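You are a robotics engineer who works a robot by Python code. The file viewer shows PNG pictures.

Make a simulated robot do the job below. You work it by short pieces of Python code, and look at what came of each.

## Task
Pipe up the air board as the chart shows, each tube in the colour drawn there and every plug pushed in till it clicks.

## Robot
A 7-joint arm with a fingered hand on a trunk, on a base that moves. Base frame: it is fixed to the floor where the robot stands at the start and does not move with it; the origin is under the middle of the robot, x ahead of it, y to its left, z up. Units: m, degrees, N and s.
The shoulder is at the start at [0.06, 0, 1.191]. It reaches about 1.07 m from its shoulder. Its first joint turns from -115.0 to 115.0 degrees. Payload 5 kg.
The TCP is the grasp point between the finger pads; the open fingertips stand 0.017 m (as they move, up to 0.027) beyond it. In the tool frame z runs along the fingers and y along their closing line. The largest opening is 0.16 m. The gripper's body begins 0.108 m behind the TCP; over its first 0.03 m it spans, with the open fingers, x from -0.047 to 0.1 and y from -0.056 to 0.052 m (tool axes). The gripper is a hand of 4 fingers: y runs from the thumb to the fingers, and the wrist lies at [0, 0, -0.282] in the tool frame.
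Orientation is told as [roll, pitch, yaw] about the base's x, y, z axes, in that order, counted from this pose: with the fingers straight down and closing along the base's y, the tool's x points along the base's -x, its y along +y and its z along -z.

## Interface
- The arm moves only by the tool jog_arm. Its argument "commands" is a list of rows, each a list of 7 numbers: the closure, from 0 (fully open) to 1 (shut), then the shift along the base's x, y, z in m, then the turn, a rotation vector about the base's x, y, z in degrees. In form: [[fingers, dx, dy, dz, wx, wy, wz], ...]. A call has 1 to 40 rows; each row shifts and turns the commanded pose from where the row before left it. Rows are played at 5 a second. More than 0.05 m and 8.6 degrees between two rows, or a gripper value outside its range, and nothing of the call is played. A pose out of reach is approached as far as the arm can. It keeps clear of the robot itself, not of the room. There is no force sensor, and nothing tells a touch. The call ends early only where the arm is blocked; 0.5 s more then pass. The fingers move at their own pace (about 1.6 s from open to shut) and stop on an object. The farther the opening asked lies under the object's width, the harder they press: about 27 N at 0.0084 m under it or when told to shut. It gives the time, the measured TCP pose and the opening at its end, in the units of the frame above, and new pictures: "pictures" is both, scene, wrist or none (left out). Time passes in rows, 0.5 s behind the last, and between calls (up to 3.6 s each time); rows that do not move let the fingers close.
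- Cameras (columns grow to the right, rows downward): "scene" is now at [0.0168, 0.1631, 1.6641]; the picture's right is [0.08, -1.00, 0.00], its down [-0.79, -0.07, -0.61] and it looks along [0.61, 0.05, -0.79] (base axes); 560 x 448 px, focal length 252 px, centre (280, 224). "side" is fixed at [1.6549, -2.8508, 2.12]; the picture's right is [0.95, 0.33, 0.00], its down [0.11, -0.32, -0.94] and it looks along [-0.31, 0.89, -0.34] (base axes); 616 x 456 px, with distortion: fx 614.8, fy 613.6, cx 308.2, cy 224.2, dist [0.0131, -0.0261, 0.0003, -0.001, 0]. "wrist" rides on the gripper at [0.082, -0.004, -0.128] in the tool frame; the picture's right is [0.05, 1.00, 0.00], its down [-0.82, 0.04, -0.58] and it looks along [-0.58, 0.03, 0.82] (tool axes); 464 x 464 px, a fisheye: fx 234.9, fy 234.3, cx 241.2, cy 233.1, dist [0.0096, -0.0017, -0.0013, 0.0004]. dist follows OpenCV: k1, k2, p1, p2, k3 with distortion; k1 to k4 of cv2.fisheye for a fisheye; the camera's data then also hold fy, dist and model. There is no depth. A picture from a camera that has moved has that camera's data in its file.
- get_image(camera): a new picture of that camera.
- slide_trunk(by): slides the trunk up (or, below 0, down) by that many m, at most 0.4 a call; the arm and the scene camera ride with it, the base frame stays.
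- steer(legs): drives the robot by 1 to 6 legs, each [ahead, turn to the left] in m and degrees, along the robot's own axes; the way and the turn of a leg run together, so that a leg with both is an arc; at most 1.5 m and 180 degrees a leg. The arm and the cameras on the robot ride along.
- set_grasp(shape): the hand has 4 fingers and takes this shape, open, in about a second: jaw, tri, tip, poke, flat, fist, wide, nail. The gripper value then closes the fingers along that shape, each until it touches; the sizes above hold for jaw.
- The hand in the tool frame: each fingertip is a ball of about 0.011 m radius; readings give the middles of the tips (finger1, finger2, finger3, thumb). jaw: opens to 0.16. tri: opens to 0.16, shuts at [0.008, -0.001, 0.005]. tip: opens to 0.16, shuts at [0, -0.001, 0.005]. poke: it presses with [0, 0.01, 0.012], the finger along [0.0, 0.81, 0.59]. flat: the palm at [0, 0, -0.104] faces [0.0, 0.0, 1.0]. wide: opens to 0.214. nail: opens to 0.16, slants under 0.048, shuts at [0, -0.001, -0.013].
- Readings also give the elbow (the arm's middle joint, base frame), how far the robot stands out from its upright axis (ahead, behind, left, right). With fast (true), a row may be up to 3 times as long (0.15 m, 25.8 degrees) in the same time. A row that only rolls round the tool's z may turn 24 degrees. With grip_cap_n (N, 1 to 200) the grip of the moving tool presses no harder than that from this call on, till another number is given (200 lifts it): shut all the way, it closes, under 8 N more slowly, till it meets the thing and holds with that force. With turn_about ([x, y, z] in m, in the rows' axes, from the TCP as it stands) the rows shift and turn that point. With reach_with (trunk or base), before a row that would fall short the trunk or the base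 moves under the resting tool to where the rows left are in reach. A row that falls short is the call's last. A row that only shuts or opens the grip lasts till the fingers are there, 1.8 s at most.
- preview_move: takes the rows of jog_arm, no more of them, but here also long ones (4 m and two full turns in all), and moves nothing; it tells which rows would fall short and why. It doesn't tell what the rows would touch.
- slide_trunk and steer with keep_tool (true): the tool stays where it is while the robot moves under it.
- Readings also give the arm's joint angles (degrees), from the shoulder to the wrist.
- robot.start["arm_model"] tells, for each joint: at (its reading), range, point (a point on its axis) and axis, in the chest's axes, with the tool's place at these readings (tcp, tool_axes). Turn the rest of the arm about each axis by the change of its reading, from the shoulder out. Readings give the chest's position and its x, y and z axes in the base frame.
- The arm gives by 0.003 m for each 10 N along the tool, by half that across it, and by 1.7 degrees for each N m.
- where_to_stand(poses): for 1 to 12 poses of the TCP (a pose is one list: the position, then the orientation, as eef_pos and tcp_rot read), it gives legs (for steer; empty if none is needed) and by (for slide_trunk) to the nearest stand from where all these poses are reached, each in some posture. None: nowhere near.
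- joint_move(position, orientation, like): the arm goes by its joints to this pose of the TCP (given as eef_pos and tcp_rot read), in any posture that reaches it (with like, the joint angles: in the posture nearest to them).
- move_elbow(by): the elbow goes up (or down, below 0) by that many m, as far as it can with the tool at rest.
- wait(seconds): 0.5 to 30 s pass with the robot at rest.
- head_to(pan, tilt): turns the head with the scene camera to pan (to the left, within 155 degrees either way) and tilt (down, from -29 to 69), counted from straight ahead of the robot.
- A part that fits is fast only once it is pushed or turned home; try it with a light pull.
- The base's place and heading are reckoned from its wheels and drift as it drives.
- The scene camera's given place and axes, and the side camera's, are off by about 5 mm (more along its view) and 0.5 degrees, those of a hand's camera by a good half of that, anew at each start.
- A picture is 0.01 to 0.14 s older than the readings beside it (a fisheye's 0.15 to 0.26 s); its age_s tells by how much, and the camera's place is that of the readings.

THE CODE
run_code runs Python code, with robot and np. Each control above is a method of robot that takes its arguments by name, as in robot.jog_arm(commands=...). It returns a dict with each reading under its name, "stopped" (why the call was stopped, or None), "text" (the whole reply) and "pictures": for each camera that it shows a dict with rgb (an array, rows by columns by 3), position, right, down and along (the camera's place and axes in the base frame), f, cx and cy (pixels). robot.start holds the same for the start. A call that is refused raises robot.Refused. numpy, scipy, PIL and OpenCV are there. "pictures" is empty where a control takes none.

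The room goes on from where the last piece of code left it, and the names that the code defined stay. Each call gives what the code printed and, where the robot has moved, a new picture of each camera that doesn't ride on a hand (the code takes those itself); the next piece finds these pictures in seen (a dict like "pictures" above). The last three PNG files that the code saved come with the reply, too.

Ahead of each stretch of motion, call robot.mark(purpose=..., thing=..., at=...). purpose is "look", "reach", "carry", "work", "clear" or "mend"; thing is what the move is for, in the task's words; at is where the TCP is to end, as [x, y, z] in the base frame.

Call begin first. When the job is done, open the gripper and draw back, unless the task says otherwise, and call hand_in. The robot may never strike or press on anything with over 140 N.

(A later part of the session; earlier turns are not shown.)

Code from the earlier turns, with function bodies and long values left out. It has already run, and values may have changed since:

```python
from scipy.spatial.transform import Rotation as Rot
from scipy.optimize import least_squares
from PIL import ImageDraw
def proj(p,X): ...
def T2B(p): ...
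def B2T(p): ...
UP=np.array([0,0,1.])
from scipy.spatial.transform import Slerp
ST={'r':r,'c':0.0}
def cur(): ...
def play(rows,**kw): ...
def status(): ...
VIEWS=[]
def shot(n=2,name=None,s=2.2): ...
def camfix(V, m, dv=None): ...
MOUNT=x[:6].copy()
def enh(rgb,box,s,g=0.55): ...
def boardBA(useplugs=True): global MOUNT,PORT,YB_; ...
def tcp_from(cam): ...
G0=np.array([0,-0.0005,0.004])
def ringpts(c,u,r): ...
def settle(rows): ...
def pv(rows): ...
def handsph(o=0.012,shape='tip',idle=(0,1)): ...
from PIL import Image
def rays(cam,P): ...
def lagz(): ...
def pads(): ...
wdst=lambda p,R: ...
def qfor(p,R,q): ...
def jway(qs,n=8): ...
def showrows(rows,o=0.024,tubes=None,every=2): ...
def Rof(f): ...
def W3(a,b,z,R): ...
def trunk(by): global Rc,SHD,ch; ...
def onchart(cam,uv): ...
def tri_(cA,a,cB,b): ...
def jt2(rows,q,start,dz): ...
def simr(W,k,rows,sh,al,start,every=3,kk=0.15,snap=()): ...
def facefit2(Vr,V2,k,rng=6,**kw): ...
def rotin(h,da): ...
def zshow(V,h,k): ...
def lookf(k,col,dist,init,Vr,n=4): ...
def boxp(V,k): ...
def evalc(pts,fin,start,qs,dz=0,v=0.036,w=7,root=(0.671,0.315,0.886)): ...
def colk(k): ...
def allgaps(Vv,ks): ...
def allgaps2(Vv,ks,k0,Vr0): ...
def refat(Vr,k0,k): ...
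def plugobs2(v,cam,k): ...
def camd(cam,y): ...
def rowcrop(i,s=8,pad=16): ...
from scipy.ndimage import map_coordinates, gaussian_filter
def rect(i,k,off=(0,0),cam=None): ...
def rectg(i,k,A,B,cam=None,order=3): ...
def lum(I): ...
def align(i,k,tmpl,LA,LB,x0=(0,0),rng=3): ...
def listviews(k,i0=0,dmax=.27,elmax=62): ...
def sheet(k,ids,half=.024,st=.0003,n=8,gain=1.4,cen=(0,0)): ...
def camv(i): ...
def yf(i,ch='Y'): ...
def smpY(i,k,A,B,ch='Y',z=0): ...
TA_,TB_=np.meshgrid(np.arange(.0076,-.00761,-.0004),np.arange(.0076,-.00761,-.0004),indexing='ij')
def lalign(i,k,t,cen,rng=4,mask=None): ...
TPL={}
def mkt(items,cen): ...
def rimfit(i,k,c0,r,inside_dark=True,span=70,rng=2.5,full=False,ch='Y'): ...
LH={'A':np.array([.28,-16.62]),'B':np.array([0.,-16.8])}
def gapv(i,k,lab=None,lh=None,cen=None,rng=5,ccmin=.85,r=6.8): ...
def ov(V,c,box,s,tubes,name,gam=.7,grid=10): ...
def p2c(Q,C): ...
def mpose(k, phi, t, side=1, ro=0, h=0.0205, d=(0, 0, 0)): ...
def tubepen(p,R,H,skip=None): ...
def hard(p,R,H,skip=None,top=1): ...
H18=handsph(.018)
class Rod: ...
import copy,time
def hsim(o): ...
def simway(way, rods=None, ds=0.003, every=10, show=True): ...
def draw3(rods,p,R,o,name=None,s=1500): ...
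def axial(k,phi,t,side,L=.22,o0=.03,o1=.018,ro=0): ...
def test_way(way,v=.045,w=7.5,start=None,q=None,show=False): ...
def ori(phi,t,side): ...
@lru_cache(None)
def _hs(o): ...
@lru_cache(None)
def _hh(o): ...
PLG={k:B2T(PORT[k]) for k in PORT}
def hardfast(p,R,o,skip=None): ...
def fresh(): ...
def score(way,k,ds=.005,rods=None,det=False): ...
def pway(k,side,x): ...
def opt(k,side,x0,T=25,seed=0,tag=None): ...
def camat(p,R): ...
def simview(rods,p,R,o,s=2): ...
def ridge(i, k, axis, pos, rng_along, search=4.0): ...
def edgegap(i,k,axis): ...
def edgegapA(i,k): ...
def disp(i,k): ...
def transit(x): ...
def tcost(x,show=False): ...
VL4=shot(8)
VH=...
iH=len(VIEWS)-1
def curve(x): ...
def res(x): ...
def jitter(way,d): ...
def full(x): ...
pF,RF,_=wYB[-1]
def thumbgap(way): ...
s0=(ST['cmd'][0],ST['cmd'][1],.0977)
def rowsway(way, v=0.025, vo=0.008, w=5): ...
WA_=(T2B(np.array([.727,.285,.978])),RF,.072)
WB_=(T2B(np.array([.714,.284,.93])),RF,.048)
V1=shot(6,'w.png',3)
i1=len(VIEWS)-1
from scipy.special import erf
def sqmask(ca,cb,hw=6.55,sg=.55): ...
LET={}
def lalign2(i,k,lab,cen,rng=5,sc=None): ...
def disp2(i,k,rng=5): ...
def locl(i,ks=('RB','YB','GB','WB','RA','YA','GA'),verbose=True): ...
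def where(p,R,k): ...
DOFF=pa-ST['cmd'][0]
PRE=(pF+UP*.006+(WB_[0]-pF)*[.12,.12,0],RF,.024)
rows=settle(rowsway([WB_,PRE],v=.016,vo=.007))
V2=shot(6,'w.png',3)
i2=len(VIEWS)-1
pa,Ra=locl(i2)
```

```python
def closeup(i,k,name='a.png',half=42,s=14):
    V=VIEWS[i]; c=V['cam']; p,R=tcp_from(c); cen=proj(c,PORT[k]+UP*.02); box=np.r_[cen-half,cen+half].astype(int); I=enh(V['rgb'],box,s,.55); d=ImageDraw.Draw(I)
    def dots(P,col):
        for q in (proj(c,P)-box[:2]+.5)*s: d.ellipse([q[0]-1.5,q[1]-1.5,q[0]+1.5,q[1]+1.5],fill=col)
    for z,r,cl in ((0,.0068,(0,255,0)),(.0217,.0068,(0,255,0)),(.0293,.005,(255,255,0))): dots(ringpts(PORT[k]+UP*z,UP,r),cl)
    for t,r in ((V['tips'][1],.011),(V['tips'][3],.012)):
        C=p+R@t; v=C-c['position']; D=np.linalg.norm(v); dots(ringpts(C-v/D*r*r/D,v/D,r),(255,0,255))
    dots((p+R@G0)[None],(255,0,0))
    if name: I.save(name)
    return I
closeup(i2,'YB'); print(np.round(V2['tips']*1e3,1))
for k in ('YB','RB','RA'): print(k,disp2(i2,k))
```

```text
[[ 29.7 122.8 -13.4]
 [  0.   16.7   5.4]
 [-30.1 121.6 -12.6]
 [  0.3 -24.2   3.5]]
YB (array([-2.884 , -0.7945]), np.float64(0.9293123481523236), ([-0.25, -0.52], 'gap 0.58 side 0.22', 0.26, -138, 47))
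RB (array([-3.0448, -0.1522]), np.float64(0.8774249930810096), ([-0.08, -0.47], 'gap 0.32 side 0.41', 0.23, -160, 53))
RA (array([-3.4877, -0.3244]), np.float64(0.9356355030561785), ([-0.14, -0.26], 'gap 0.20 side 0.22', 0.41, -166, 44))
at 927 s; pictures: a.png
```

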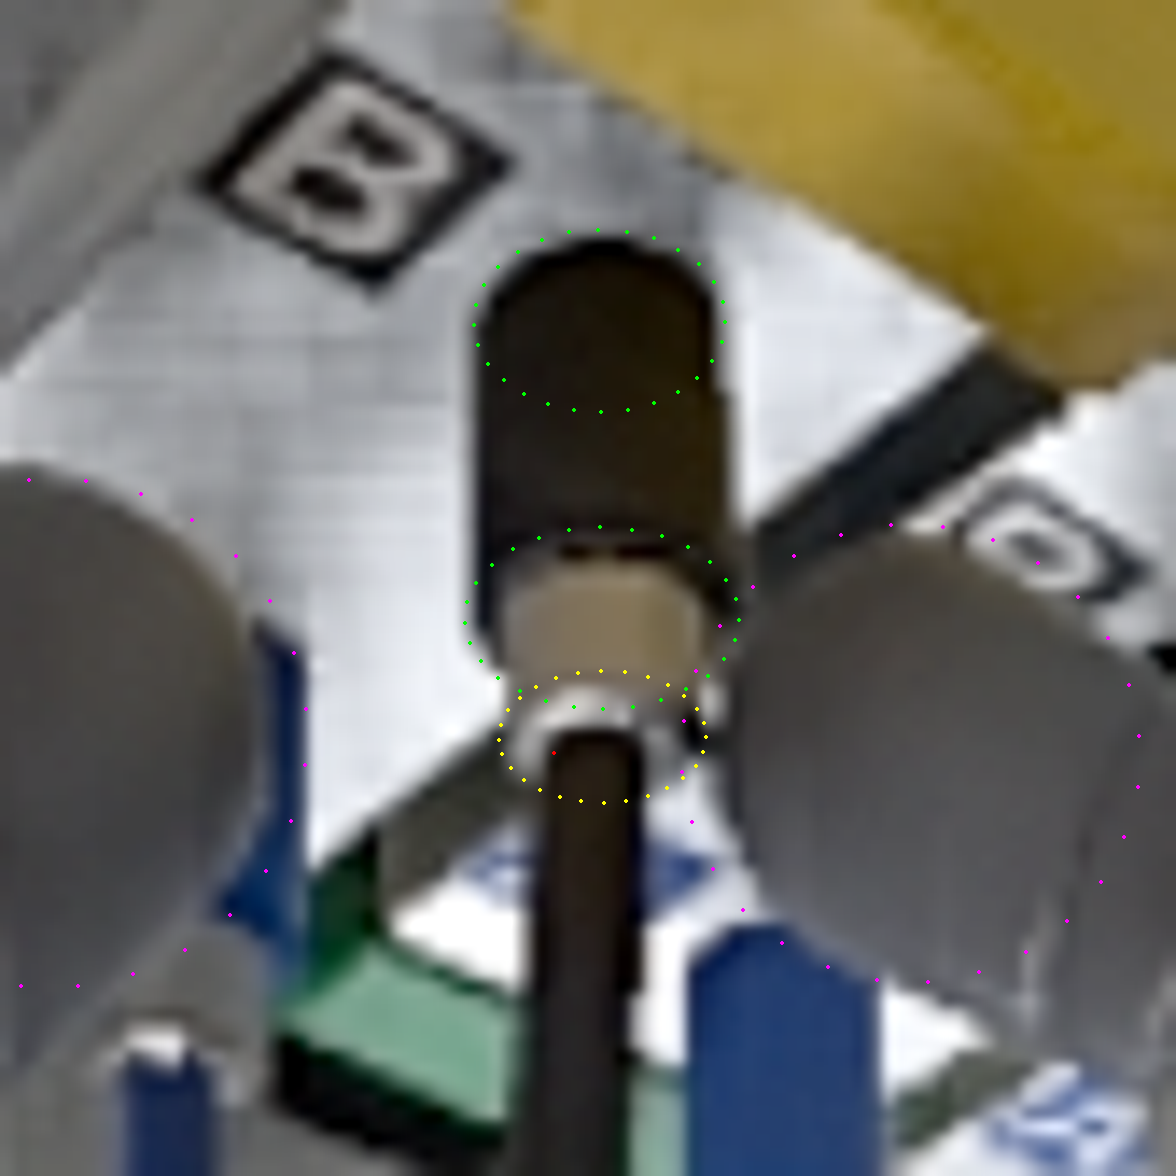

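```python
V2b=shot(6); i2b=len(VIEWS)-1; V2b['cam']=dict(V2['cam'])
print(np.abs(V2b['rgb'].astype(int)-V2['rgb']).mean()); closeup(i2b,'YB',half=90,s=7)
print(ST['r']['text'][:600]); print(np.round(V1['tips']*1e3,1),V1['open'],np.round(VH['tips']*1e3,1),VH['open'],np.round(VL4['tips']*1e3,1),VL4['open'])
print([round(r[0],3) for r in rows])
for i,V in enumerate(VIEWS):
    if .012<V['open']<.05 and V['tips'][1][2]>0 and i>100: print(i,V['open'],np.round(V['tips'][[1,3],1]*1e3,1),end=' | ')
```

```text
1.8587742766547761
clock: 927.3
eef_pos: [0.5473, 0.5253, 0.8929]
tcp_rot: [0.0, -18.7, -120.6]
opening: 0.0238
shape: tip
fingertips: [[0.0297, 0.1228, -0.0134], [0.0, 0.0167, 0.0054], [-0.0301, 0.1216, -0.0126], [0.0003, -0.0242, 0.0035]]
joint angles: [-2.0, 96.4, 66.9, 56.4, 136.2, -102.2, -38.3]
elbow: [0.4975, 0.2522, 1.3071]
joints allow a turn about the tool's z of: [220.0, -140.0]
trunk travel left (down, up): [-0.976, 0.014]
robot x, y, heading: [0.108, 0.031, 23.2]
stands out: [0.73, 0.302, 0.392, 0.345]
chest position: [0.1114, 0.0306, 1.3661]
chest axes: [[0.9204, 0.3909, -0.0001], [-0.3909, 0.9204,
[[ 29.4 124.9 -15.4]
 [  0.4  46.4   7. ]
 [-29.9 124.5 -15.2]
 [  0.3 -48.6   4. ]] 0.0715 [[ 29.9 122.6 -13.4]
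 [  0.2  60.3   6.8]
 [-29.8 123.1 -12.6]
 [  0.2 -62.    4.2]] 0.0977 [[ 29.9 122.6 -13.4]
 [ -0.4  29.5   7.7]
 [-29.8 123.1 -12.6]
 [  0.3 -32.3   4.4]] 0.038
[0.571, 0.614, 0.657, 0.7, 0.743, 0.786, 0.829, 0.85, 0.85]
101 0.0191 [ 19.8 -20.9] | 109 0.0233 [ 22.1 -24.7] | 114 0.0494 [ 30.8 -43.2] | 117 0.032 [ 26.8 -28.8] | 126 0.0216 [ 21.9 -22.6] | 130 0.0178 [ 18.8 -20.9] | 135 0.0236 [ 22.5 -24.7] | 144 0.0159 [ 11.1 -18.9] | 145 0.0158 [ 11.1 -18.9] | 146 0.016 [ 11.1 -18.9] | 147 0.016 [ 11.1 -18.9] | 148 0.0161 [ 11.1 -18.9] | 149 0.0162 [ 11.5 -18.9] | 150 0.0159 [ 10.6 -18.1] | 151 0.0211 [ 20.5 -23.6] | 155 0.0492 [ 30.6 -42.9] | 162 0.0207 [ 19.7 -22.7] | 176 0.0203 [ 21.8 -23.5] | 182 0.0485 [ 29.9 -42.1] | 190 0.0213 [ 21.3 -23.3] | 196 0.0498 [ 31.4 -43.7] | 203 0.0212 [ 20.8 -23.4] | 204 0.0334 [ 28.  -30.1] | 205 0.0203 [ 21.1 -23.3] | 208 0.0207 [ 20.9 -21.9] | 209 0.0207 [ 20.9 -21.9] | 212 0.0256 [ 23.4 -24.8] | 213 0.0287 [ 25.  -27.1] | 223 0.0357 [ 28.  -29.6] | 224 0.0357 [ 28.  -29.6] | 225 0.03 [ 26.1 -28.9] | 226 0.015 [ 13.1 -17. ] | 227 0.0149 [ 13.1 -17. ] | 228 0.0149 [ 13.1 -17. ] | 229 0.0149 [ 13.1 -17. ] | 230 0.0155 [ 13.7 -16.5] | 231 0.0149 [ 13.  -17.6] | 232 0.0199 [ 19.3 -23.7] | 233 0.0243 [ 22.8 -25.6] | 234 0.0243 [ 22.8 -25.6] | 238 0.0252 [ 23.  -24.5] | 241 0.0342 [ 28.  -30.4] | 242 0.0316 [ 26.3 -27.9] | 243 0.015 [ 12.6 -17.6] | 244 0.0146 [ 13.5 -17.6] | 245 0.0146 [ 13.5 -17.6] | 246 0.015 [ 13.1 -17.6] | 250 0.0327 [ 27.8 -28.9] | 251 0.0327 [ 27.8 -28.9] | 252 0.0296 [ 25.1 -28.5] | 253 0.015 [ 11.8 -18.1] | 254 0.0149 [ 11.8 -18.1] | 255 0.0149 [ 11.8 -18.1] | 256 0.0148 [ 11.8 -18.1] | 257 0.0149 [ 11.8 -17.8] | 258 0.0149 [ 11.8 -17.8] | 259 0.0145 [ 11.8 -18.3] | 260 0.0202 [ 20.9 -22.3] | 261 0.0325 [ 27.9 -30.1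] | 262 0.0304 [ 25.3 -28.1] | 263 0.0304 [ 25.3 -28.1] | 264 0.014 [ 12.7 -17.9] | 265 0.0138 [ 12.7 -17. ] | 266 0.0138 [ 12.7 -17. ] | 267 0.0138 [ 12.7 -17. ] | 268 0.0129 [ 12.7 -17. ] | 269 0.0134 [ 12.7 -17. ] | 270 0.0133 [ 13.3 -17. ] | 271 0.0206 [ 20.3 -22.6] | 272 0.0206 [ 20.3 -22.6] | 273 0.0239 [ 21.8 -24.5] | 274 0.0239 [ 21.8 -24.5] | 278 0.0331 [ 27.3 -29.7] | 279 0.0331 [ 27.3 -29.7] | 280 0.0281 [ 25.1 -27. ] | 288 0.0221 [ 21.7 -23.8] | 293 0.0206 [ 19.9 -23.1] | 294 0.0242 [ 22.3 -23.9] | 295 0.0242 [ 22.3 -23.9] | 302 0.0222 [ 20.8 -23.6] | 306 0.0207 [ 20.4 -22.2] | 307 0.0207 [ 20.4 -22.2] | 308 0.0215 [ 20.4 -23.6] | 309 0.014 [ 12.9 -17.1] | 310 0.014 [ 13.5 -17.1] | 311 0.0141 [ 13.5 -17.1] | 312 0.014 [ 13.5 -15.6] | 313 0.0136 [ 13.5 -16.7] | 314 0.0195 [ 19.9 -22.9] | 315 0.0222 [ 22.6 -24.5] | 316 0.0212 [ 21.1 -24.3] | 319 0.0221 [ 22. -24.] | 320 0.0221 [ 22. -24.] | 329 0.0318 [ 25.5 -28.5] | 330 0.0233 [ 21.6 -24.8] | 339 0.0209 [ 20.1 -22.9] | 340 0.0209 [ 20.1 -22.9] | 341 0.0211 [ 20.1 -22.9] | 342 0.0211 [ 20.1 -22.9] | 343 0.0211 [ 20.1 -22.9] | 344 0.0211 [ 20.1 -22.9] | 345 0.0214 [ 20.1 -21.8] | 355 0.0443 [ 32.8 -35.3] | 356 0.0383 [ 29.8 -31.9] | 357 0.0175 [ 12.5 -17.9] | 358 0.017 [ 12.3 -17.9] | 359 0.0169 [ 12.3 -17.9] | 360 0.0169 [ 12.3 -17.9] | 361 0.017 [ 12.3 -17.9] | 362 0.0169 [ 12.3 -19.2] | 363 0.0249 [ 23.2 -24.5] | 364 0.0249 [ 23.2 -24.5] | 365 0.0263 [ 23.2 -24.5] | 366 0.0264 [ 23.2 -24.5] | 367 0.0264 [ 23.2 -24.5] | 375 0.0345 [ 28. -30.] | 376 0.0155 [ 13.2 -18.4] | 377 0.0155 [ 13.2 -18.4] | 378 0.0156 [ 13.2 -18.4] | 379 0.0156 [ 13.2 -18.4] | 380 0.0156 [ 13.2 -18.4] | 381 0.0157 [ 13.2 -18.4] | 382 0.0155 [ 12.1 -18.1] | 383 0.0319 [ 26.  -29.1] | 384 0.0319 [ 26.  -29.1] | 387 0.0355 [ 26.9 -29.6] |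 394 0.0353 [ 27.5 -29.9] | 400 0.038 [ 29.5 -32.3] | 403 0.0238 [ 16.7 -24.2] | 404 0.0238 [ 16.7 -24.2] |
at 927 s; pictures: a.png
```

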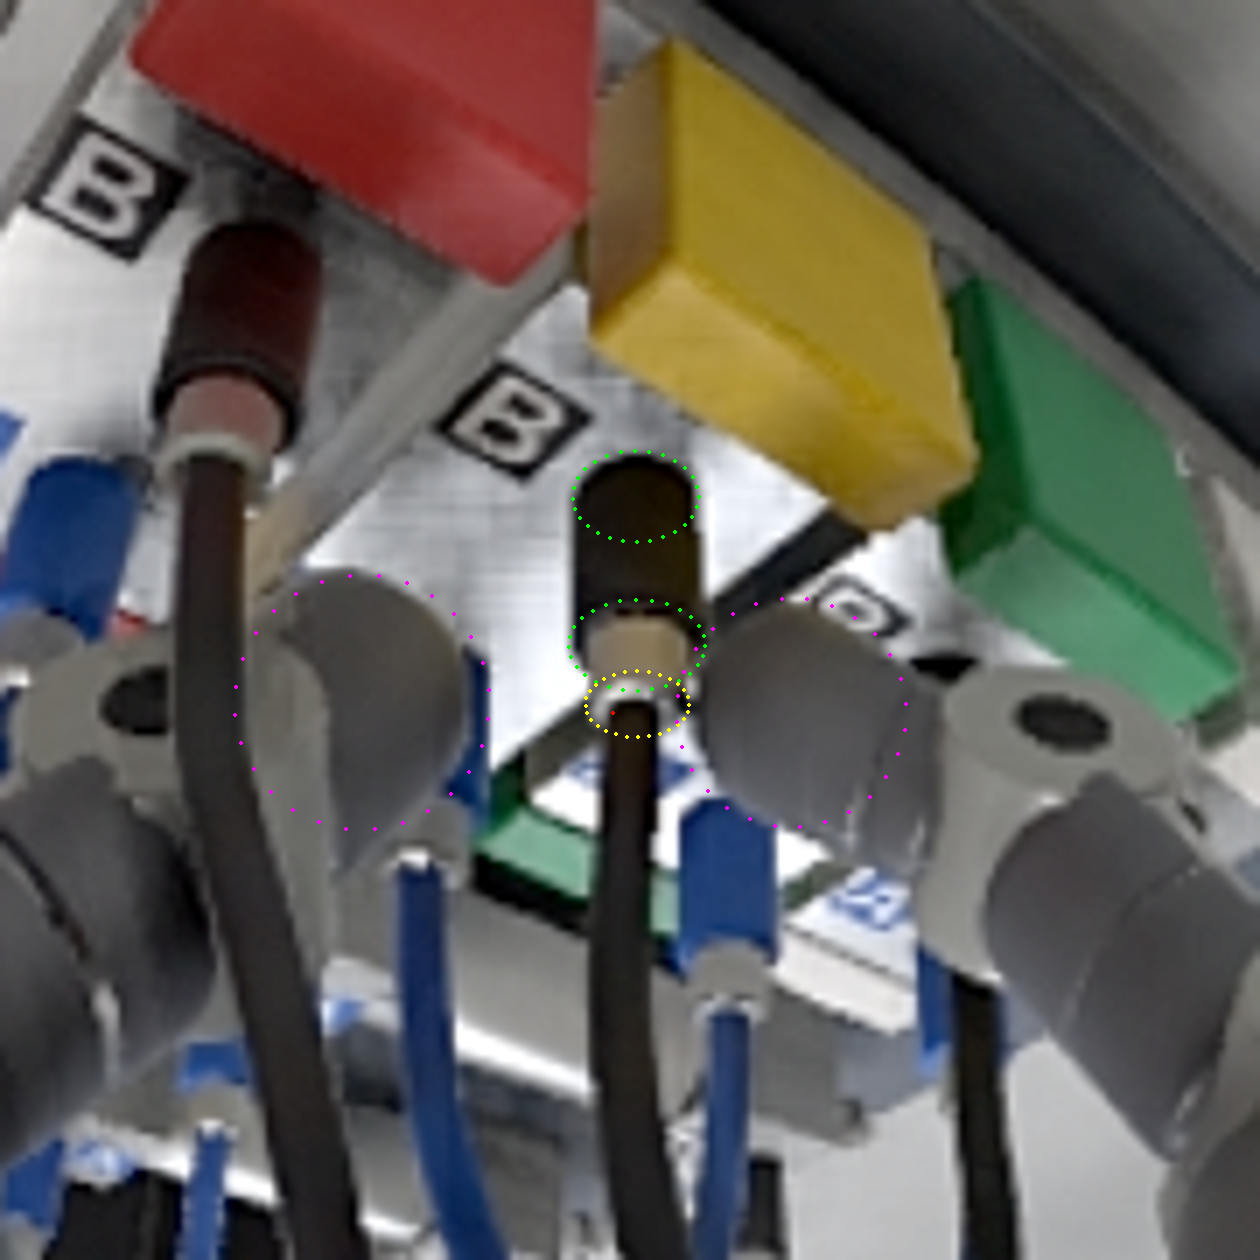

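```python
def axes(R):
    ey=R[:,1]-UP*R[2,1]; ey/=np.linalg.norm(ey); es=np.cross(ey,UP); es*=np.sign(es@-R[:,2]); return es,ey
es,ey=axes(Ra); w_=where(pa,Ra,'YB'); dy=(0.9-w_[1])*1e-3*ey; dsh=(0.0-w_[0])*1e-3*es+(25.5-w_[2])*1e-3*UP
c0=ST['c']; rows=[[c0]+list(map(float,dy+dsh*.3))+[0,0,0],[c0]+list(map(float,dsh*.7))+[0,0,0],[c0,0,0,0,0,0,0],[1,0,0,0,0,0,0]]
play(rows); status(); print(pads()); robot.get_image(camera='wrist'); V3=shot(6); i3=len(VIEWS)-1; pa,Ra=locl(i3); print('pinch vs YB',where(pa,Ra,'YB'),where(*cur(),'YB')); closeup(i3,'YB',half=60,s=10); print(disp2(i3,'YB'))
```

```text
t 929.5 tcp [0.5493 0.5207 0.8868] T [0.7091 0.2647 0.8868] rot [0.1, -18.7, -120.5] open 0.0067 | meas-cmd mm [ 1.9 -1.6  0.9] deg [ 0.01 -0.11  0.02] q [-1.7, 96.9, 66.6, 56.2, 135.6, -101.6, -38.9]
(np.float64(28.6), [[-0.0002, 0.013, 0.0064], [0.0001, -0.0155, 0.0039]])
loc ['RB', 'YB', 'RA'] h [-2.07 -0.42] dv [ 1.36  0.89 -0.   -0.1  -0.   -0.08] res 0.05 tcp-read [ 1.4  1.4 -1. ]
pinch vs YB [-0.6  0.7 24.7] [-2.6  1.  25.7]
(array([-1.9768, -0.4381]), np.float64(0.95085337345221), ([-0.18, -0.32], 'gap 0.35 side 0.13', 0.25, -140, 46))
at 930 s; pictures: scene, side, a.png
```

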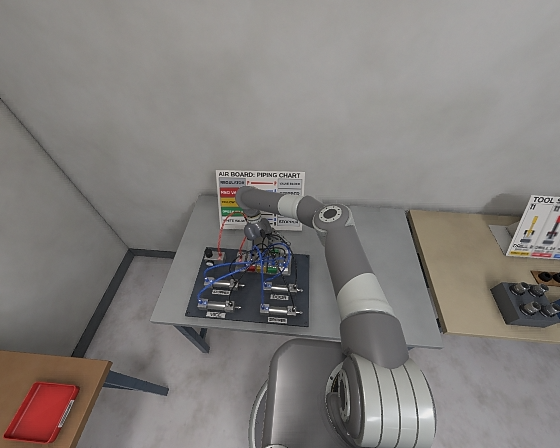

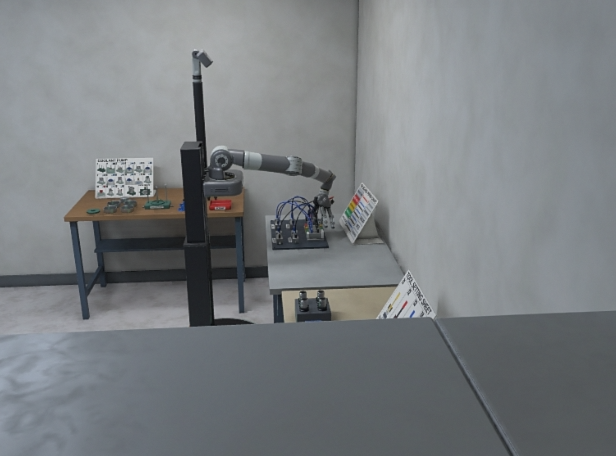

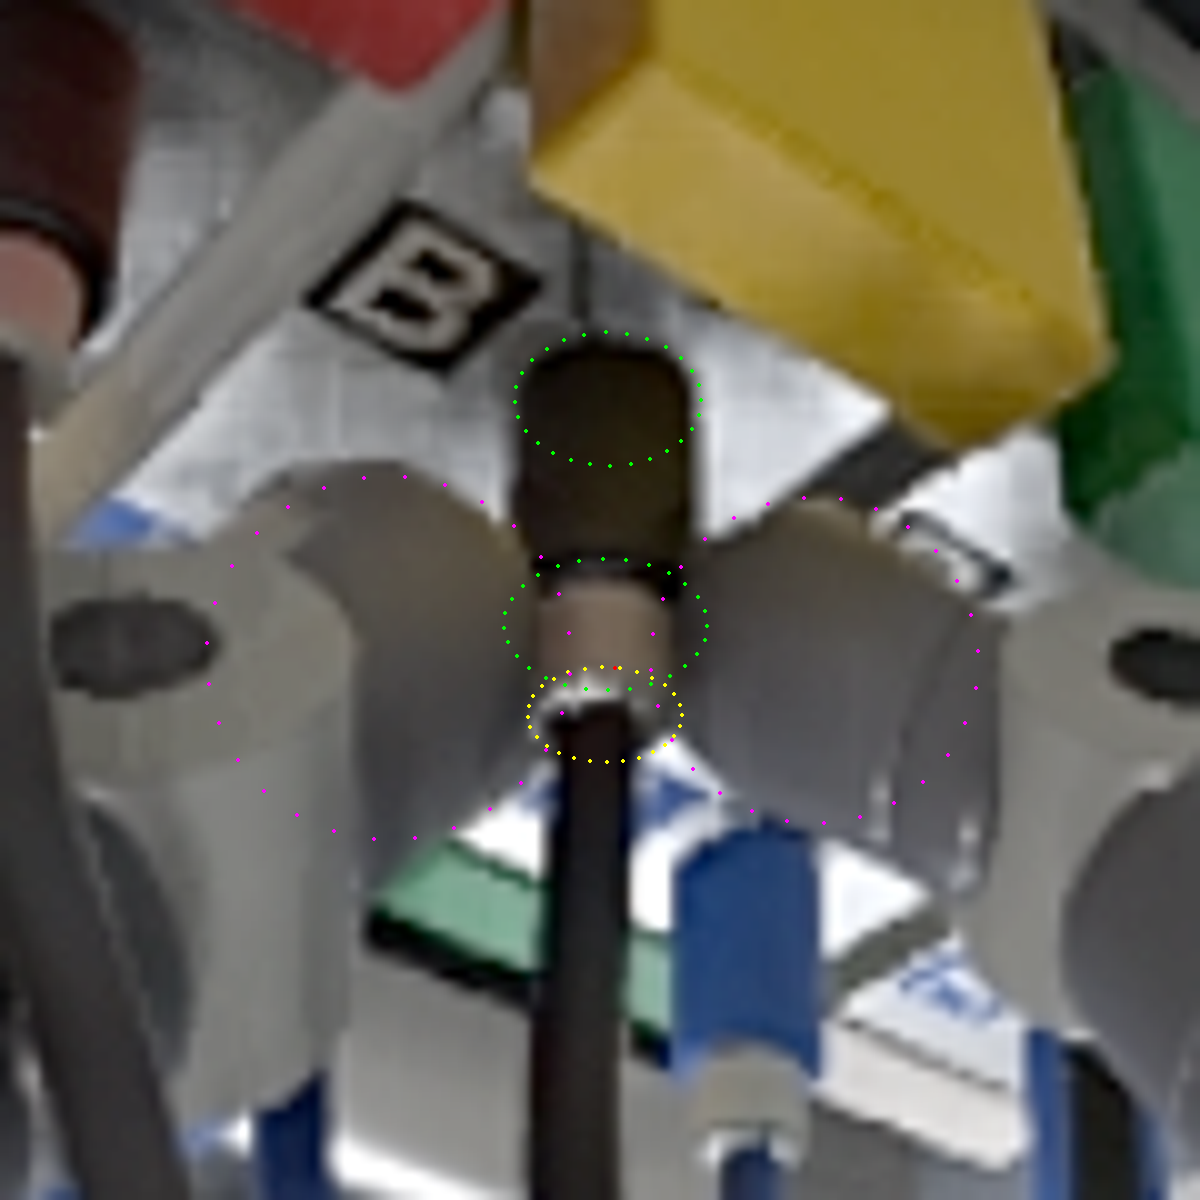

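```python
def pressvec(R,F): z=R[:,2]; f=-UP*F; fa=(f@z)*z; return fa*.0003+(f-fa)*.00015
def plugshift(ia,ib,k):
    # apparent move of the plug's lower body relative to its label, mm upward
    def strip(i):
        h,cc,_=disp2(i,k); c=camv(i); d=B2T(PORT[k]-c['position']); az=np.arctan2(d[1],d[0]); el=np.arctan2(-d[2],np.hypot(d[0],d[1])); u=np.array([np.cos(az),np.sin(az)]); v=np.array([-u[1],u[0]])
        s=np.arange(-11,34,.2); w=np.arange(-2.4,2.41,.4); P=h+s[:,None,None]*u+w[None,:,None]*v; return s,smpY(i,k,P[...,0]*1e-3,P[...,1]*1e-3).mean(1),el
    (s,A,el),(_,B,_)=strip(ia),strip(ib); out=[]
    for lo,hi in ((-9.5,-4),(12,22)):
        m=(s>lo)&(s<hi); cs=[np.corrcoef(A[m],np.interp(s[m]+d,s,B))[0,1] for d in np.arange(-2,2.01,.05)]; out.append((round(float((np.argmax(cs)*.05-2)*np.tan(el)),2),round(float(max(cs)),2)))
    return out
robot.mark(purpose='mend',thing="press the black plug home in the yellow valve's port B",at=[float(x) for x in cur()[0]-UP*.002])
ST['l0']=cur()[0][2]-ST['cmd'][0][2]; d=pressvec(Ra,42)-UP*.002; print(d); PD=d
play([[1]+list(map(float,d*f))+[0,0,0] for f in (.25,.3,.25,.2)]+[[1,0,0,0,0,0,0]]); status(); print(pads(),'lag',lagz()); robot.get_image(camera='wrist'); V4=shot(6); i4=len(VIEWS)-1; pb,Rb=locl(i4); print('pinch vs YB',where(pb,Rb,'YB'),where(*cur(),'YB')); print(disp2(i4,'YB'),plugshift(i3,i4,'YB'))
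Image.fromarray(np.hstack([np.array(closeup(i,'YB',None,half=45,s=9)) for i in (i3,i4)])).save('a.png')
```

```text
[-0.001  -0.0016 -0.014 ]
t 930.7 tcp [0.549  0.5221 0.8839] T [0.7094 0.2661 0.8839] rot [-0.2, -18.2, -120.4] open 0.0087 | meas-cmd mm [ 2.6  1.4 12. ] deg [ 0.58 -0.12  0.02] q [-1.9, 97.3, 66.6, 55.7, 135.2, -101.0, -39.5]
(np.float64(30.9), [[-0.0003, 0.0143, 0.0061], [-0.0012, -0.0164, 0.0028]]) lag 11.062715836827497
loc ['RB', 'YB', 'RA'] h [-3.82 -0.8 ] dv [ 1.9   1.23 -1.09 -0.2  -0.02 -0.08] res 0.07 tcp-read [ 0.8  0.3 -0.2]
pinch vs YB [-0.7  0.2 22.7] [-1.5 -0.  22.8]
(array([-3.7763, -1.3202]), np.float64(0.9511187793161258), ([0.09, -0.28], 'gap 0.12 side 0.27', 0.29, -139, 46)) [(-2.03, 0.94), (-0.21, 0.99)]
at 931 s; pictures: scene, side, a.png
```

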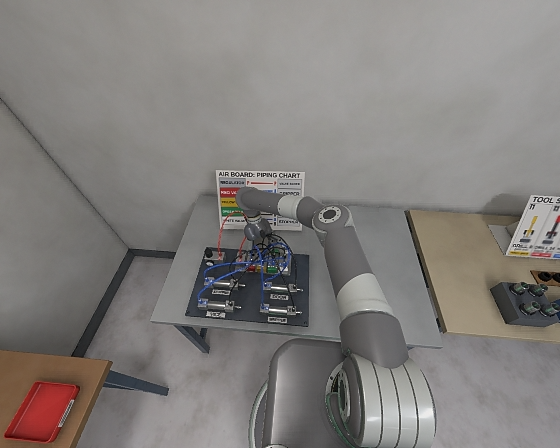

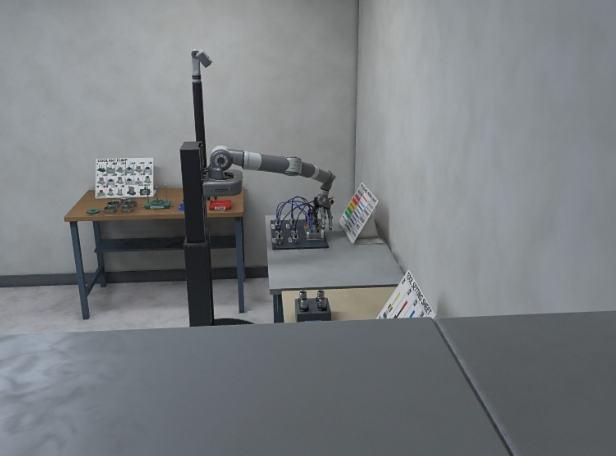

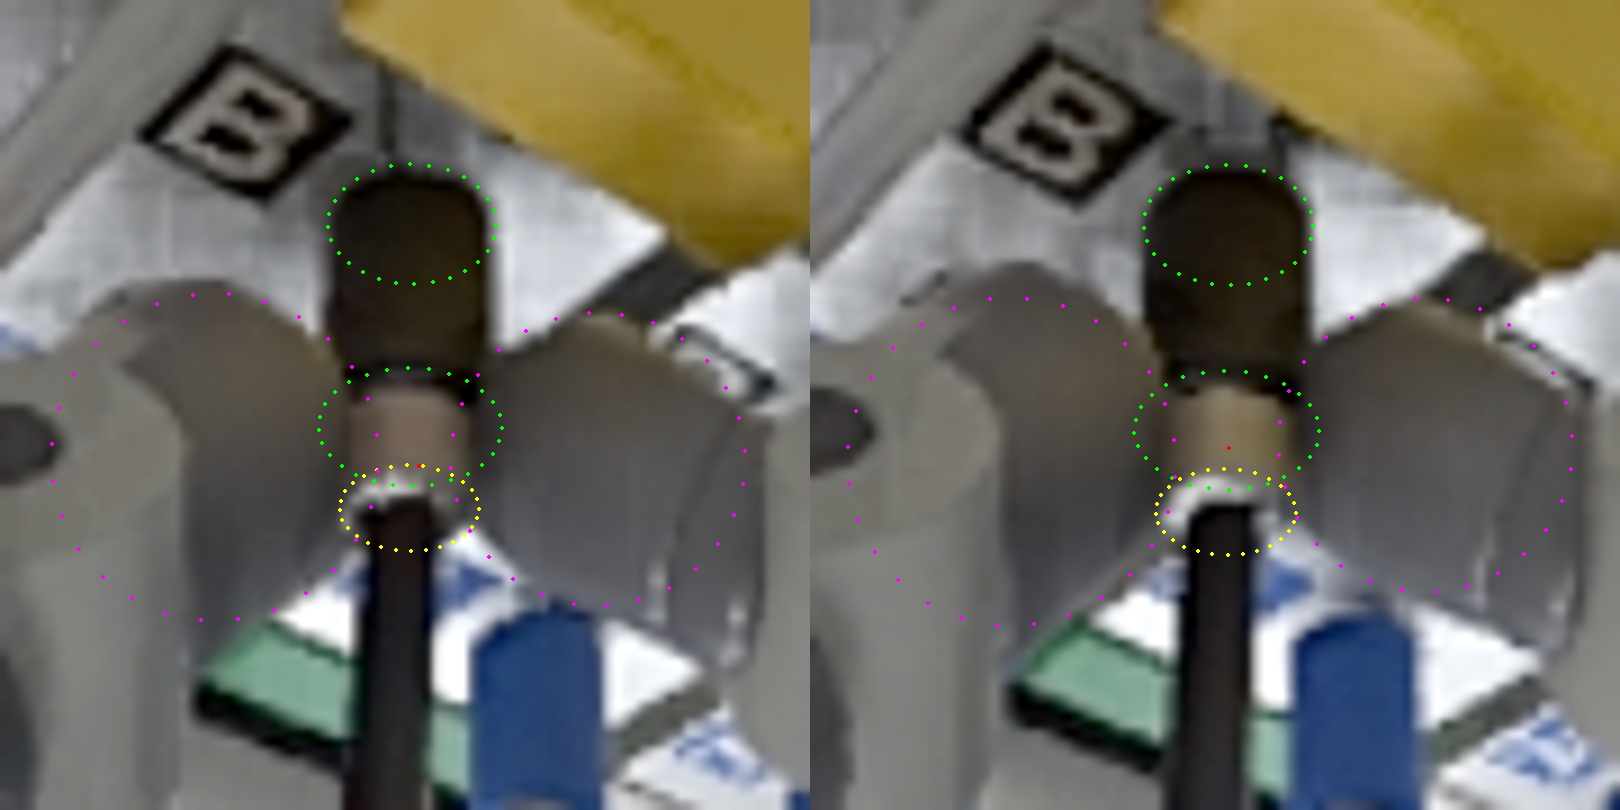

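```python
u_=-PD*(lagz()*1e-3/abs(PD[2]))+UP*.0022
play([[1]+list(map(float,u_*f))+[0,0,0] for f in (.4,.35,.25)]); status(); print(pads(),'lag',lagz()); robot.get_image(camera='wrist'); V5=shot(6); i5=len(VIEWS)-1; pb,Rb=locl(i5); print('pinch vs YB',where(pb,Rb,'YB'),where(*cur(),'YB')); print(disp2(i5,'YB'),plugshift(i4,i5,'YB'),plugshift(i2,i5,'YB'))
Image.fromarray(np.hstack([np.array(closeup(i,'YB',None,half=45,s=9)) for i in (i4,i5)])).save('a.png')
```

```text
t 931.7 tcp [0.5493 0.521  0.8859] T [0.7092 0.265  0.8859] rot [0.1, -18.7, -120.4] open 0.0083 | meas-cmd mm [ 2.1 -1.   0.7] deg [ 0.01 -0.11  0.12] q [-1.9, 96.9, 66.4, 56.1, 135.8, -101.4, -39.0]
(np.float64(31.2), [[-0.0003, 0.0143, 0.0061], [0.0002, -0.0168, 0.0037]]) lag -0.200000000000089
loc ['YB', 'RA'] h [-0.73 -0.56] dv [ 0.85  0.72  0.6  -0.04  0.04 -0.08] res 0.08 tcp-read [ 0.7  1.2 -1.3]
pinch vs YB [-1.   0.3 23.5] [-2.3  0.8 24.8]
(array([-0.7289, -0.1281]), np.float64(0.9404348727304164), ([-0.06, -0.1], 'gap 0.11 side 0.04', 0.25, -140, 45)) [(0.32, 0.96), (-0.84, 0.99)] [(-0.33, 1.0), (-0.65, 1.0)]
at 932 s; pictures: scene, side, a.png
```

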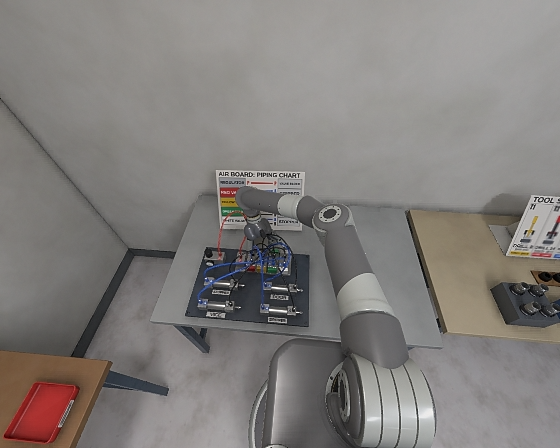

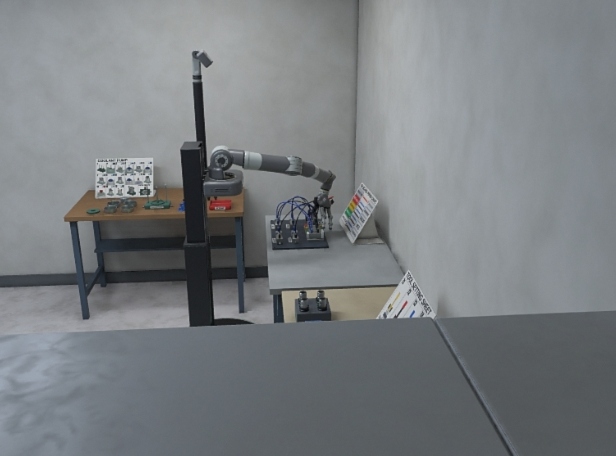

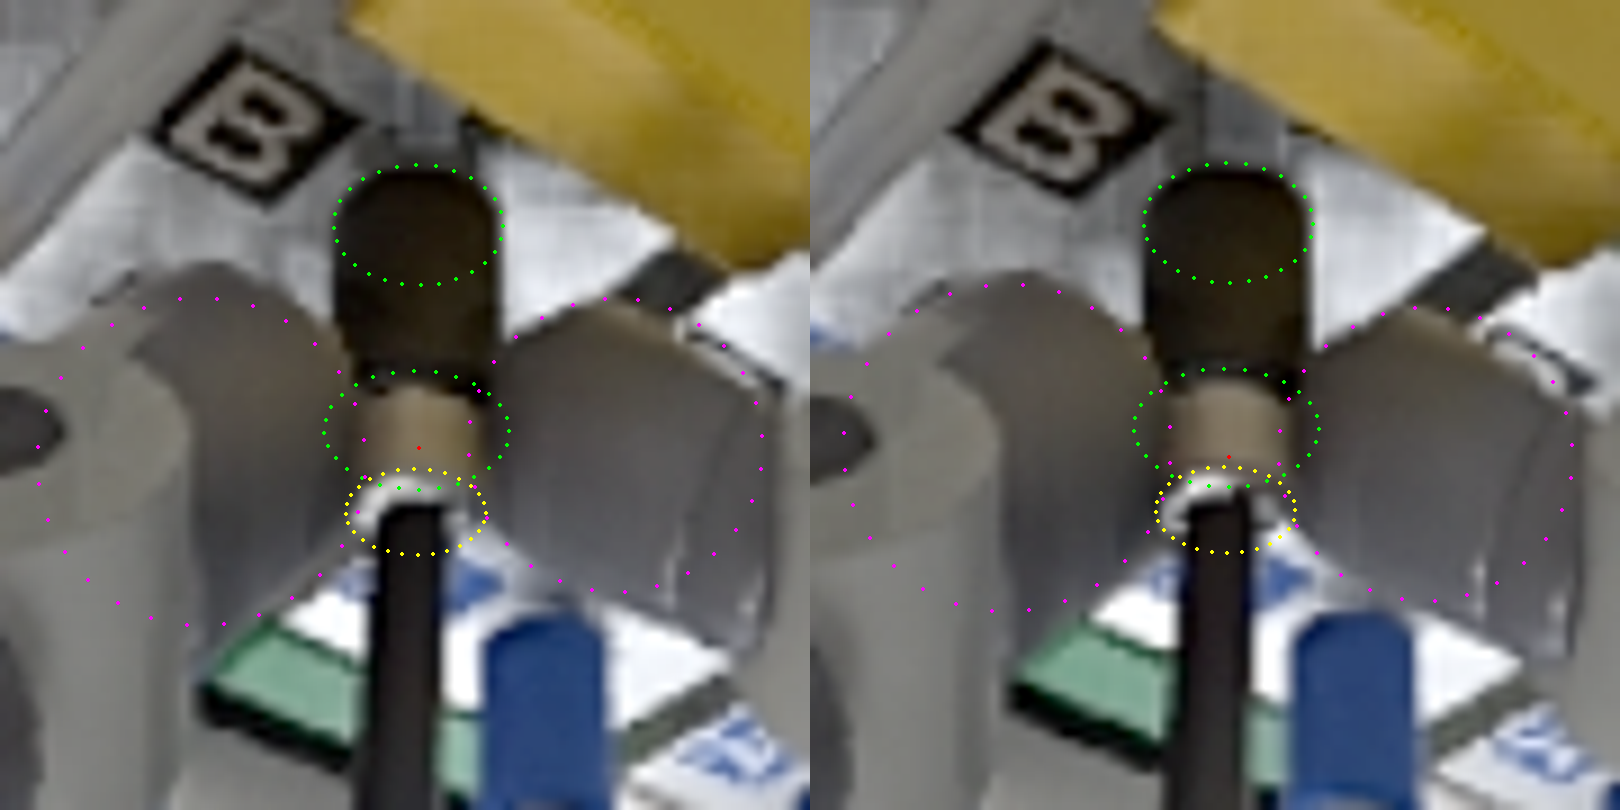

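```python
u2=-pressvec(Ra,8.5); play([[1]+list(map(float,u2*f))+[0,0,0] for f in (.5,.5)]); status(); print(pads(),'lag',lagz()); robot.get_image(camera='wrist'); V6=shot(6); i6=len(VIEWS)-1; pb,Rb=locl(i6); print('pinch vs YB',where(pb,Rb,'YB'),where(*cur(),'YB')); print(disp2(i6,'YB'),plugshift(i5,i6,'YB'),plugshift(i2,i6,'YB'))
Image.fromarray(np.hstack([np.array(closeup(i,'YB',None,half=45,s=9)) for i in (i5,i6)])).save('a.png')
```

```text
t 932.2 tcp [0.5493 0.5209 0.8863] T [0.7092 0.2649 0.8863] rot [0.1, -18.7, -120.4] open 0.0082 | meas-cmd mm [ 1.9 -1.4 -1.3] deg [ 0.01 -0.11  0.12] q [-1.8, 96.8, 66.3, 56.2, 135.9, -101.4, -39.0]
(np.float64(31.2), [[-0.0003, 0.0143, 0.0061], [0.0002, -0.0168, 0.0037]]) lag -2.221025824120093
loc ['YB', 'RA'] h [-0.99 -0.55] dv [ 0.95  0.76  0.49 -0.06  0.03 -0.08] res 0.08 tcp-read [ 0.9  1.3 -1.5]
pinch vs YB [-0.9  0.4 23.7] [-2.4  0.9 25.2]
(array([-0.992 , -0.1948]), np.float64(0.9436107538454535), ([0.08, -0.01], 'gap -0.06 side 0.06', 0.28, -140, 45)) [(0.0, 1.0), (0.15, 1.0)] [(-0.38, 1.0), (-0.44, 1.0)]
at 932 s; pictures: scene, side, a.png
```

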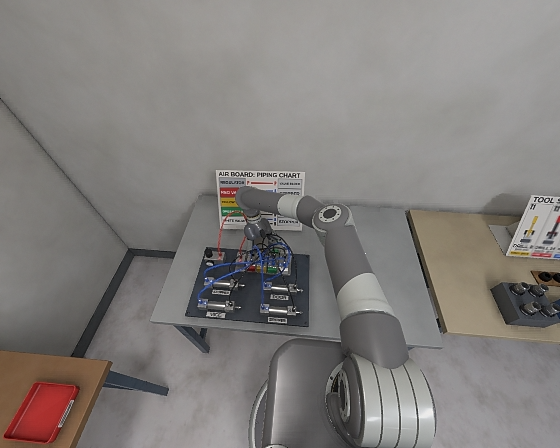

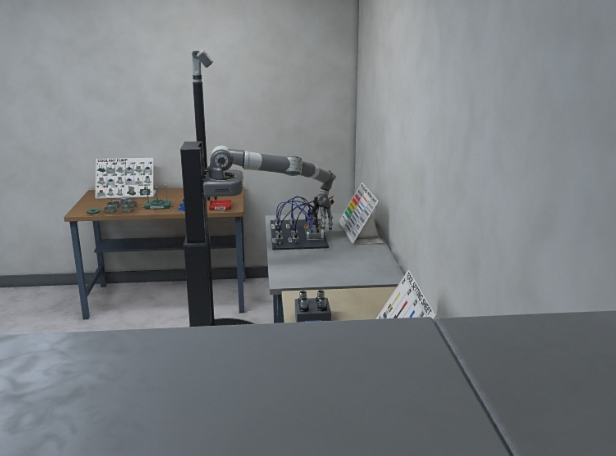

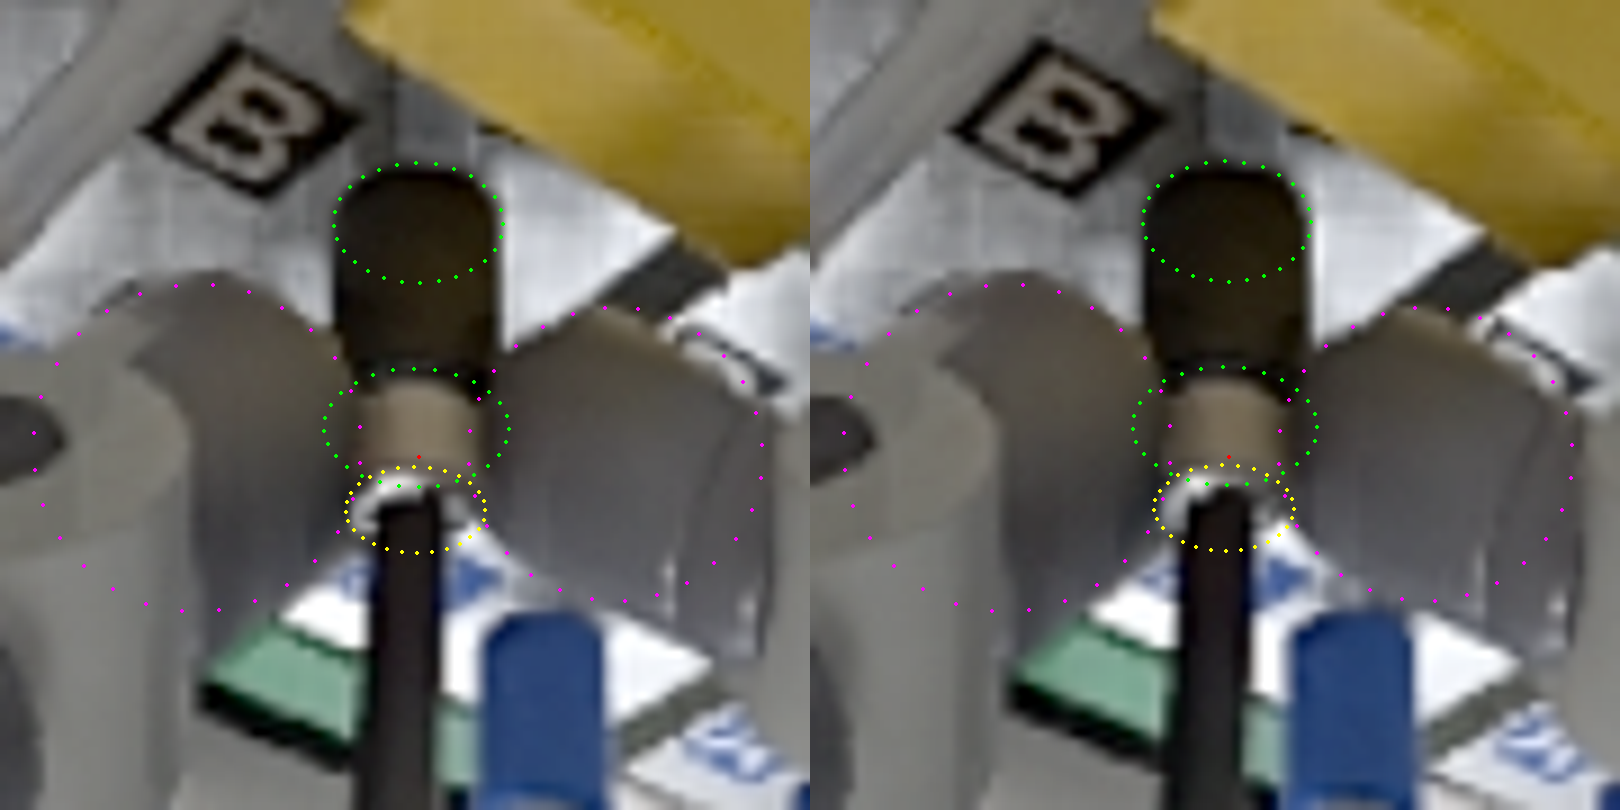

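```python
def disp3(i,k,ch='Y'):
    c0=camv(i); c1=VIEWS[i]['cam']; uv=proj(c1,PORT[k]); r=rays(c0,uv[None])[0]; X=c0['position']+r*(PORT[k][2]-c0['position'][2])/r[2]; h=B2T(X-PORT[k])[:2]*1e3
    rf=rimfit(i,k,h,6.8,span=75,ch=ch)
    if rf is None: return None
    u=np.array([np.cos(rf[3]),np.sin(rf[3])]); d=rf[0]-h
    return 'gap %.2f side %.2f rms %.2f el %d'%(d@u*np.tan(rf[4]),d@[-u[1],u[0]],rf[2],np.degrees(rf[4]))
for i in (i1,i2,i3,i4,i5,i6): print(i,{k:disp3(i,k) for k in ('RA','YA','GA')})
Image.fromarray(np.hstack([np.array(sheet(k,[i],half=.024,st=.00015,n=1,gain=1.0,cen=(0,.005))) for k,i in (('GA',i1),('GA',i2),('GA',i3),('YA',i1),('RA',i2))])).save('b.png')
# state of the loops now, then hops
s_now=(pF,RF,.018); RODN=score([s0,WA_,WB_,PRE,s_now],'YB',ds=.003,det=True)[3]
def cp(rods):
    out={}
    for k,r in rods.items(): c=copy.copy(r); c.X=r.X.copy(); out[k]=c
    return out
opt('RA',-1,None,25,seed=7)
```

```text
402 {'RA': 'gap 0.32 side 0.11 rms 0.38 el 54', 'YA': 'gap -0.28 side 0.25 rms 0.35 el 50', 'GA': 'gap 0.52 side 0.37 rms 0.16 el 46'}
403 {'RA': 'gap 0.12 side 0.13 rms 0.34 el 44', 'YA': None, 'GA': 'gap 0.87 side -0.76 rms 0.35 el 35'}
405 {'RA': 'gap 0.34 side -0.12 rms 0.11 el 42', 'YA': None, 'GA': 'gap -0.22 side 0.46 rms 0.48 el 34'}
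406 {'RA': 'gap 0.17 side 0.13 rms 0.45 el 43', 'YA': None, 'GA': 'gap -0.08 side 0.52 rms 0.39 el 34'}
407 {'RA': 'gap 0.35 side 0.15 rms 0.53 el 42', 'YA': None, 'GA': 'gap 0.01 side -0.17 rms 0.32 el 34'}
408 {'RA': 'gap 0.52 side -0.16 rms 0.15 el 42', 'YA': None, 'GA': 'gap 0.16 side -0.31 rms 0.35 el 34'}
('RA', -1, None) 77 [50, 21, 9, -4, 16, 89, 6, -22, 73, 72, 19, -49] (np.float64(1.6003982559475154), {'P': ('0.2N', '40'), 'YB': ('0.2N', '17')}, np.float64(3.3))
at 932 s; pictures: b.png
```

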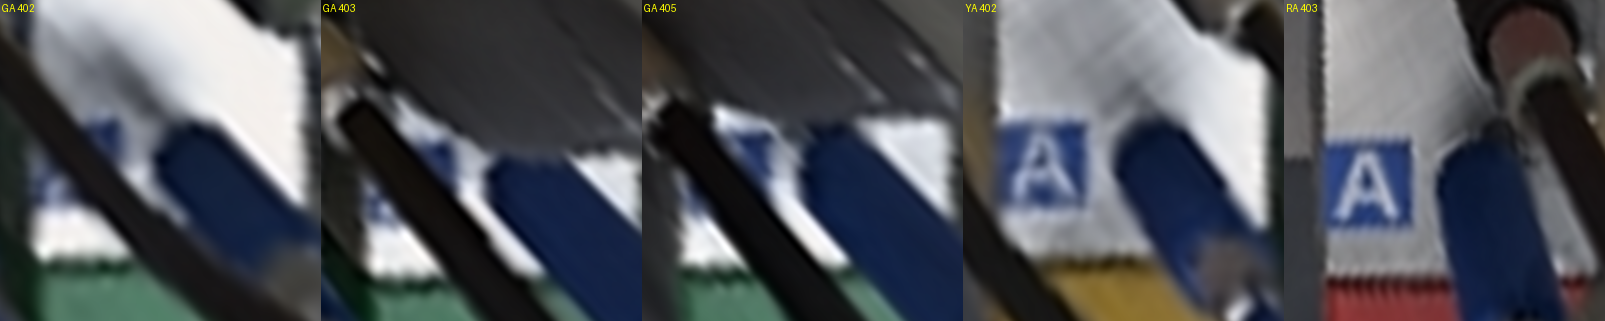

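```python
def hop(x):
    pR,RR=mpose('RA',x[0],x[1],-1,h=.026); sl_=Slerp([0,1],Rot.from_matrix([RF,RR])); W=[s_now,(pF+UP*.004,RF,.024)]
    for j,f in enumerate(x[14:17]): v=x[2+4*j:6+4*j]; W.append((T2B(v[:3]*1e-3),sl_(np.clip(f,0,1)).as_matrix(),np.clip(v[3],16,120)*1e-3))
    return W+[(pR,RR,.018)]
SG=np.r_[2.5,2,np.tile([7,7,9,10],3),.15,.15,.15]
def opthop(x,T,seed):
    rs=np.random.RandomState(seed); x=np.array(x,float)
    def f(x):
        w=hop(x); L=sum(np.linalg.norm(a[0]-b[0]) for a,b in zip(w[:-1],w[1:]))+.3*sum(abs(a[2]-b[2]) for a,b in zip(w[:-1],w[1:]))
        return score(w,('RA'),rods=cp(RODN),ds=.004)+L*2
    c=f(x); t0=time.time(); n=0
    while time.time()-t0<T:
        y=x+SG*rs.randn(len(x))*(rs.rand(len(x))<.35)*rs.choice([.5,1,1.6]); w=hop(y)
        if max(wdst(a,b) for a,b,_ in w)>.78 or hard(w[-1][0],w[-1][1],H18,'RA')[0][0]<2.8: continue
        d=f(y); n+=1
        if d<c: x,c=y,d
    print(n,'%.2f'%c,np.round(x[:14]).astype(int).tolist(),np.round(x[14:],2),score(hop(x),'RA',rods=cp(RODN),ds=.003,det=True)[:3]); return x
_hf=hardfast
def hardfast(p,R,o,skip=None):
    g=B2T(p+R@G0); k=min(('YB','RA'),key=lambda k:np.linalg.norm(g[:2]-PLG[k][:2])); return _hf(p,R,o,k if np.linalg.norm(g[:2]-PLG[k][:2])<.004 else None)
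XH1=opthop([50,20, 714,284,935,50, 700,305,985,70, 682,316,925,75, 0,.6,1],45,0)
XH2=opthop([50,20, 714,284,925,50, 700,310,925,70, 682,318,910,60, 0,.6,1],45,1)
```

```text
63 2.75 [50, 20, 714, 284, 935, 43, 702, 305, 985, 70, 682, 316, 925, 75] [0.  0.6 1. ] (np.float64(3.135768406277717), {'P': ('0.2N', '38'), 'RB': ('0.5N', '10'), 'YB': ('1.0N', '18')}, np.float64(3.5))
74 3.91 [49, 21, 712, 284, 927, 50, 693, 300, 934, 57, 683, 318, 907, 60] [0.03 0.61 0.75] (np.float64(6.725067396518661), {'P': ('2.7N', '91'), 'RA': ('0.3N', '10'), 'RB': ('0.4N', '8'), 'YB': ('0.8N', '18')}, np.float64(3.5))
at 932 s; pictures: none, as the robot has not moved
```

```python
XH1=opthop(XH1,50,3)
wH=hop(XH1)
for d in ((.005,0,0),(-.005,0,0),(0,.005,0),(0,-.005,0),(0,0,.008),(0,0,-.008)):
    w=wH[:2]+[(p+T2B(np.array(d)),R,o) for p,R,o in wH[2:-2]]+[(wH[-2][0]+T2B(np.array(d))*.4,)+wH[-2][1:],wH[-1]]; print(d,score(w,'RA',rods=cp(RODN),ds=.003,det=True)[:3])
ims=[]
for j in (4,5,6):
    rods=score(wH[:j],'RA',rods=cp(RODN),ds=.003,det=True)[3]; ims.append(draw3(rods,*wH[j-1]))
RODR=rods; Image.fromarray(np.vstack(ims)).save('a.png'); Image.fromarray(simview(rods,*wH[-1])).save('b.png')
p,R,o=wH[-1]
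for oo,idl in ((.018,(0,)),(.010,(0,1))):
    for dz in (0,-.004): print(oo,dz,hard(p+UP*dz,R,handsph(oo,idle=idl),'RA',top=4))
```

```text
62 2.71 [51, 20, 711, 287, 931, 43, 702, 305, 990, 73, 682, 314, 921, 79] [0.01 0.52 1.  ] (np.float64(3.2566584711257054), {'P': ('1.0N', '38'), 'RB': ('0.4N', '9'), 'YB': ('0.3N', '17')}, np.float64(3.3))
(0.005, 0, 0) (np.float64(3.463875519379493), {'P': ('1.2N', '38'), 'RB': ('0.6N', '11'), 'YB': ('0.3N', '17')}, np.float64(3.3))
(-0.005, 0, 0) (np.float64(2.512501907248695), {'P': ('0.2N', '38'), 'RA': ('0.2N', '6'), 'RB': ('0.4N', '6'), 'YB': ('0.3N', '18')}, np.float64(3.3))
(0, 0.005, 0) (np.float64(2.5960664352205276), {'P': ('0.4N', '38'), 'RB': ('0.5N', '9'), 'YB': ('0.3N', '17')}, np.float64(3.3))
(0, -0.005, 0) (np.float64(2.4753068227492614), {'P': ('0.2N', '38'), 'RB': ('0.4N', '8'), 'YB': ('0.3N', '17')}, np.float64(3.3))
(0, 0, 0.008) (np.float64(2.4144113101556623), {'P': ('0.2N', '38'), 'RB': ('0.5N', '8'), 'YB': ('0.3N', '17')}, np.float64(3.3))
(0, 0, -0.008) (np.float64(5.845073669268702), {'P': ('3.0N', '67'), 'RB': ('0.5N', '8'), 'YB': ('0.3N', '17')}, np.float64(3.3))
0.018 0 [(3.3, 'plug RB', 'f2k1'), (7.7, 'valves', 'f2n'), (8.0, 'fcaps', 'thn'), (15.2, 'plug YB', 'f2k1')]
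0.018 -0.004 [(0.7, 'plug RB', 'f2k1'), (3.7, 'valves', 'f2n'), (4.0, 'fcaps', 'thn'), (13.2, 'plug YB', 'f2k1')]
0.01 0 [(2.4, 'plug RB', 'f2k1'), (5.7, 'plug GB', 'f30'), (7.7, 'valves', 'f2n'), (8.0, 'fcaps', 'thn')]
0.01 -0.004 [(-0.4, 'plug RB', 'f2k1'), (3.7, 'valves', 'f2n'), (4.0, 'fcaps', 'thn'), (4.7, 'plug GB', 'f30')]
at 932 s; pictures: a.png, b.png
```

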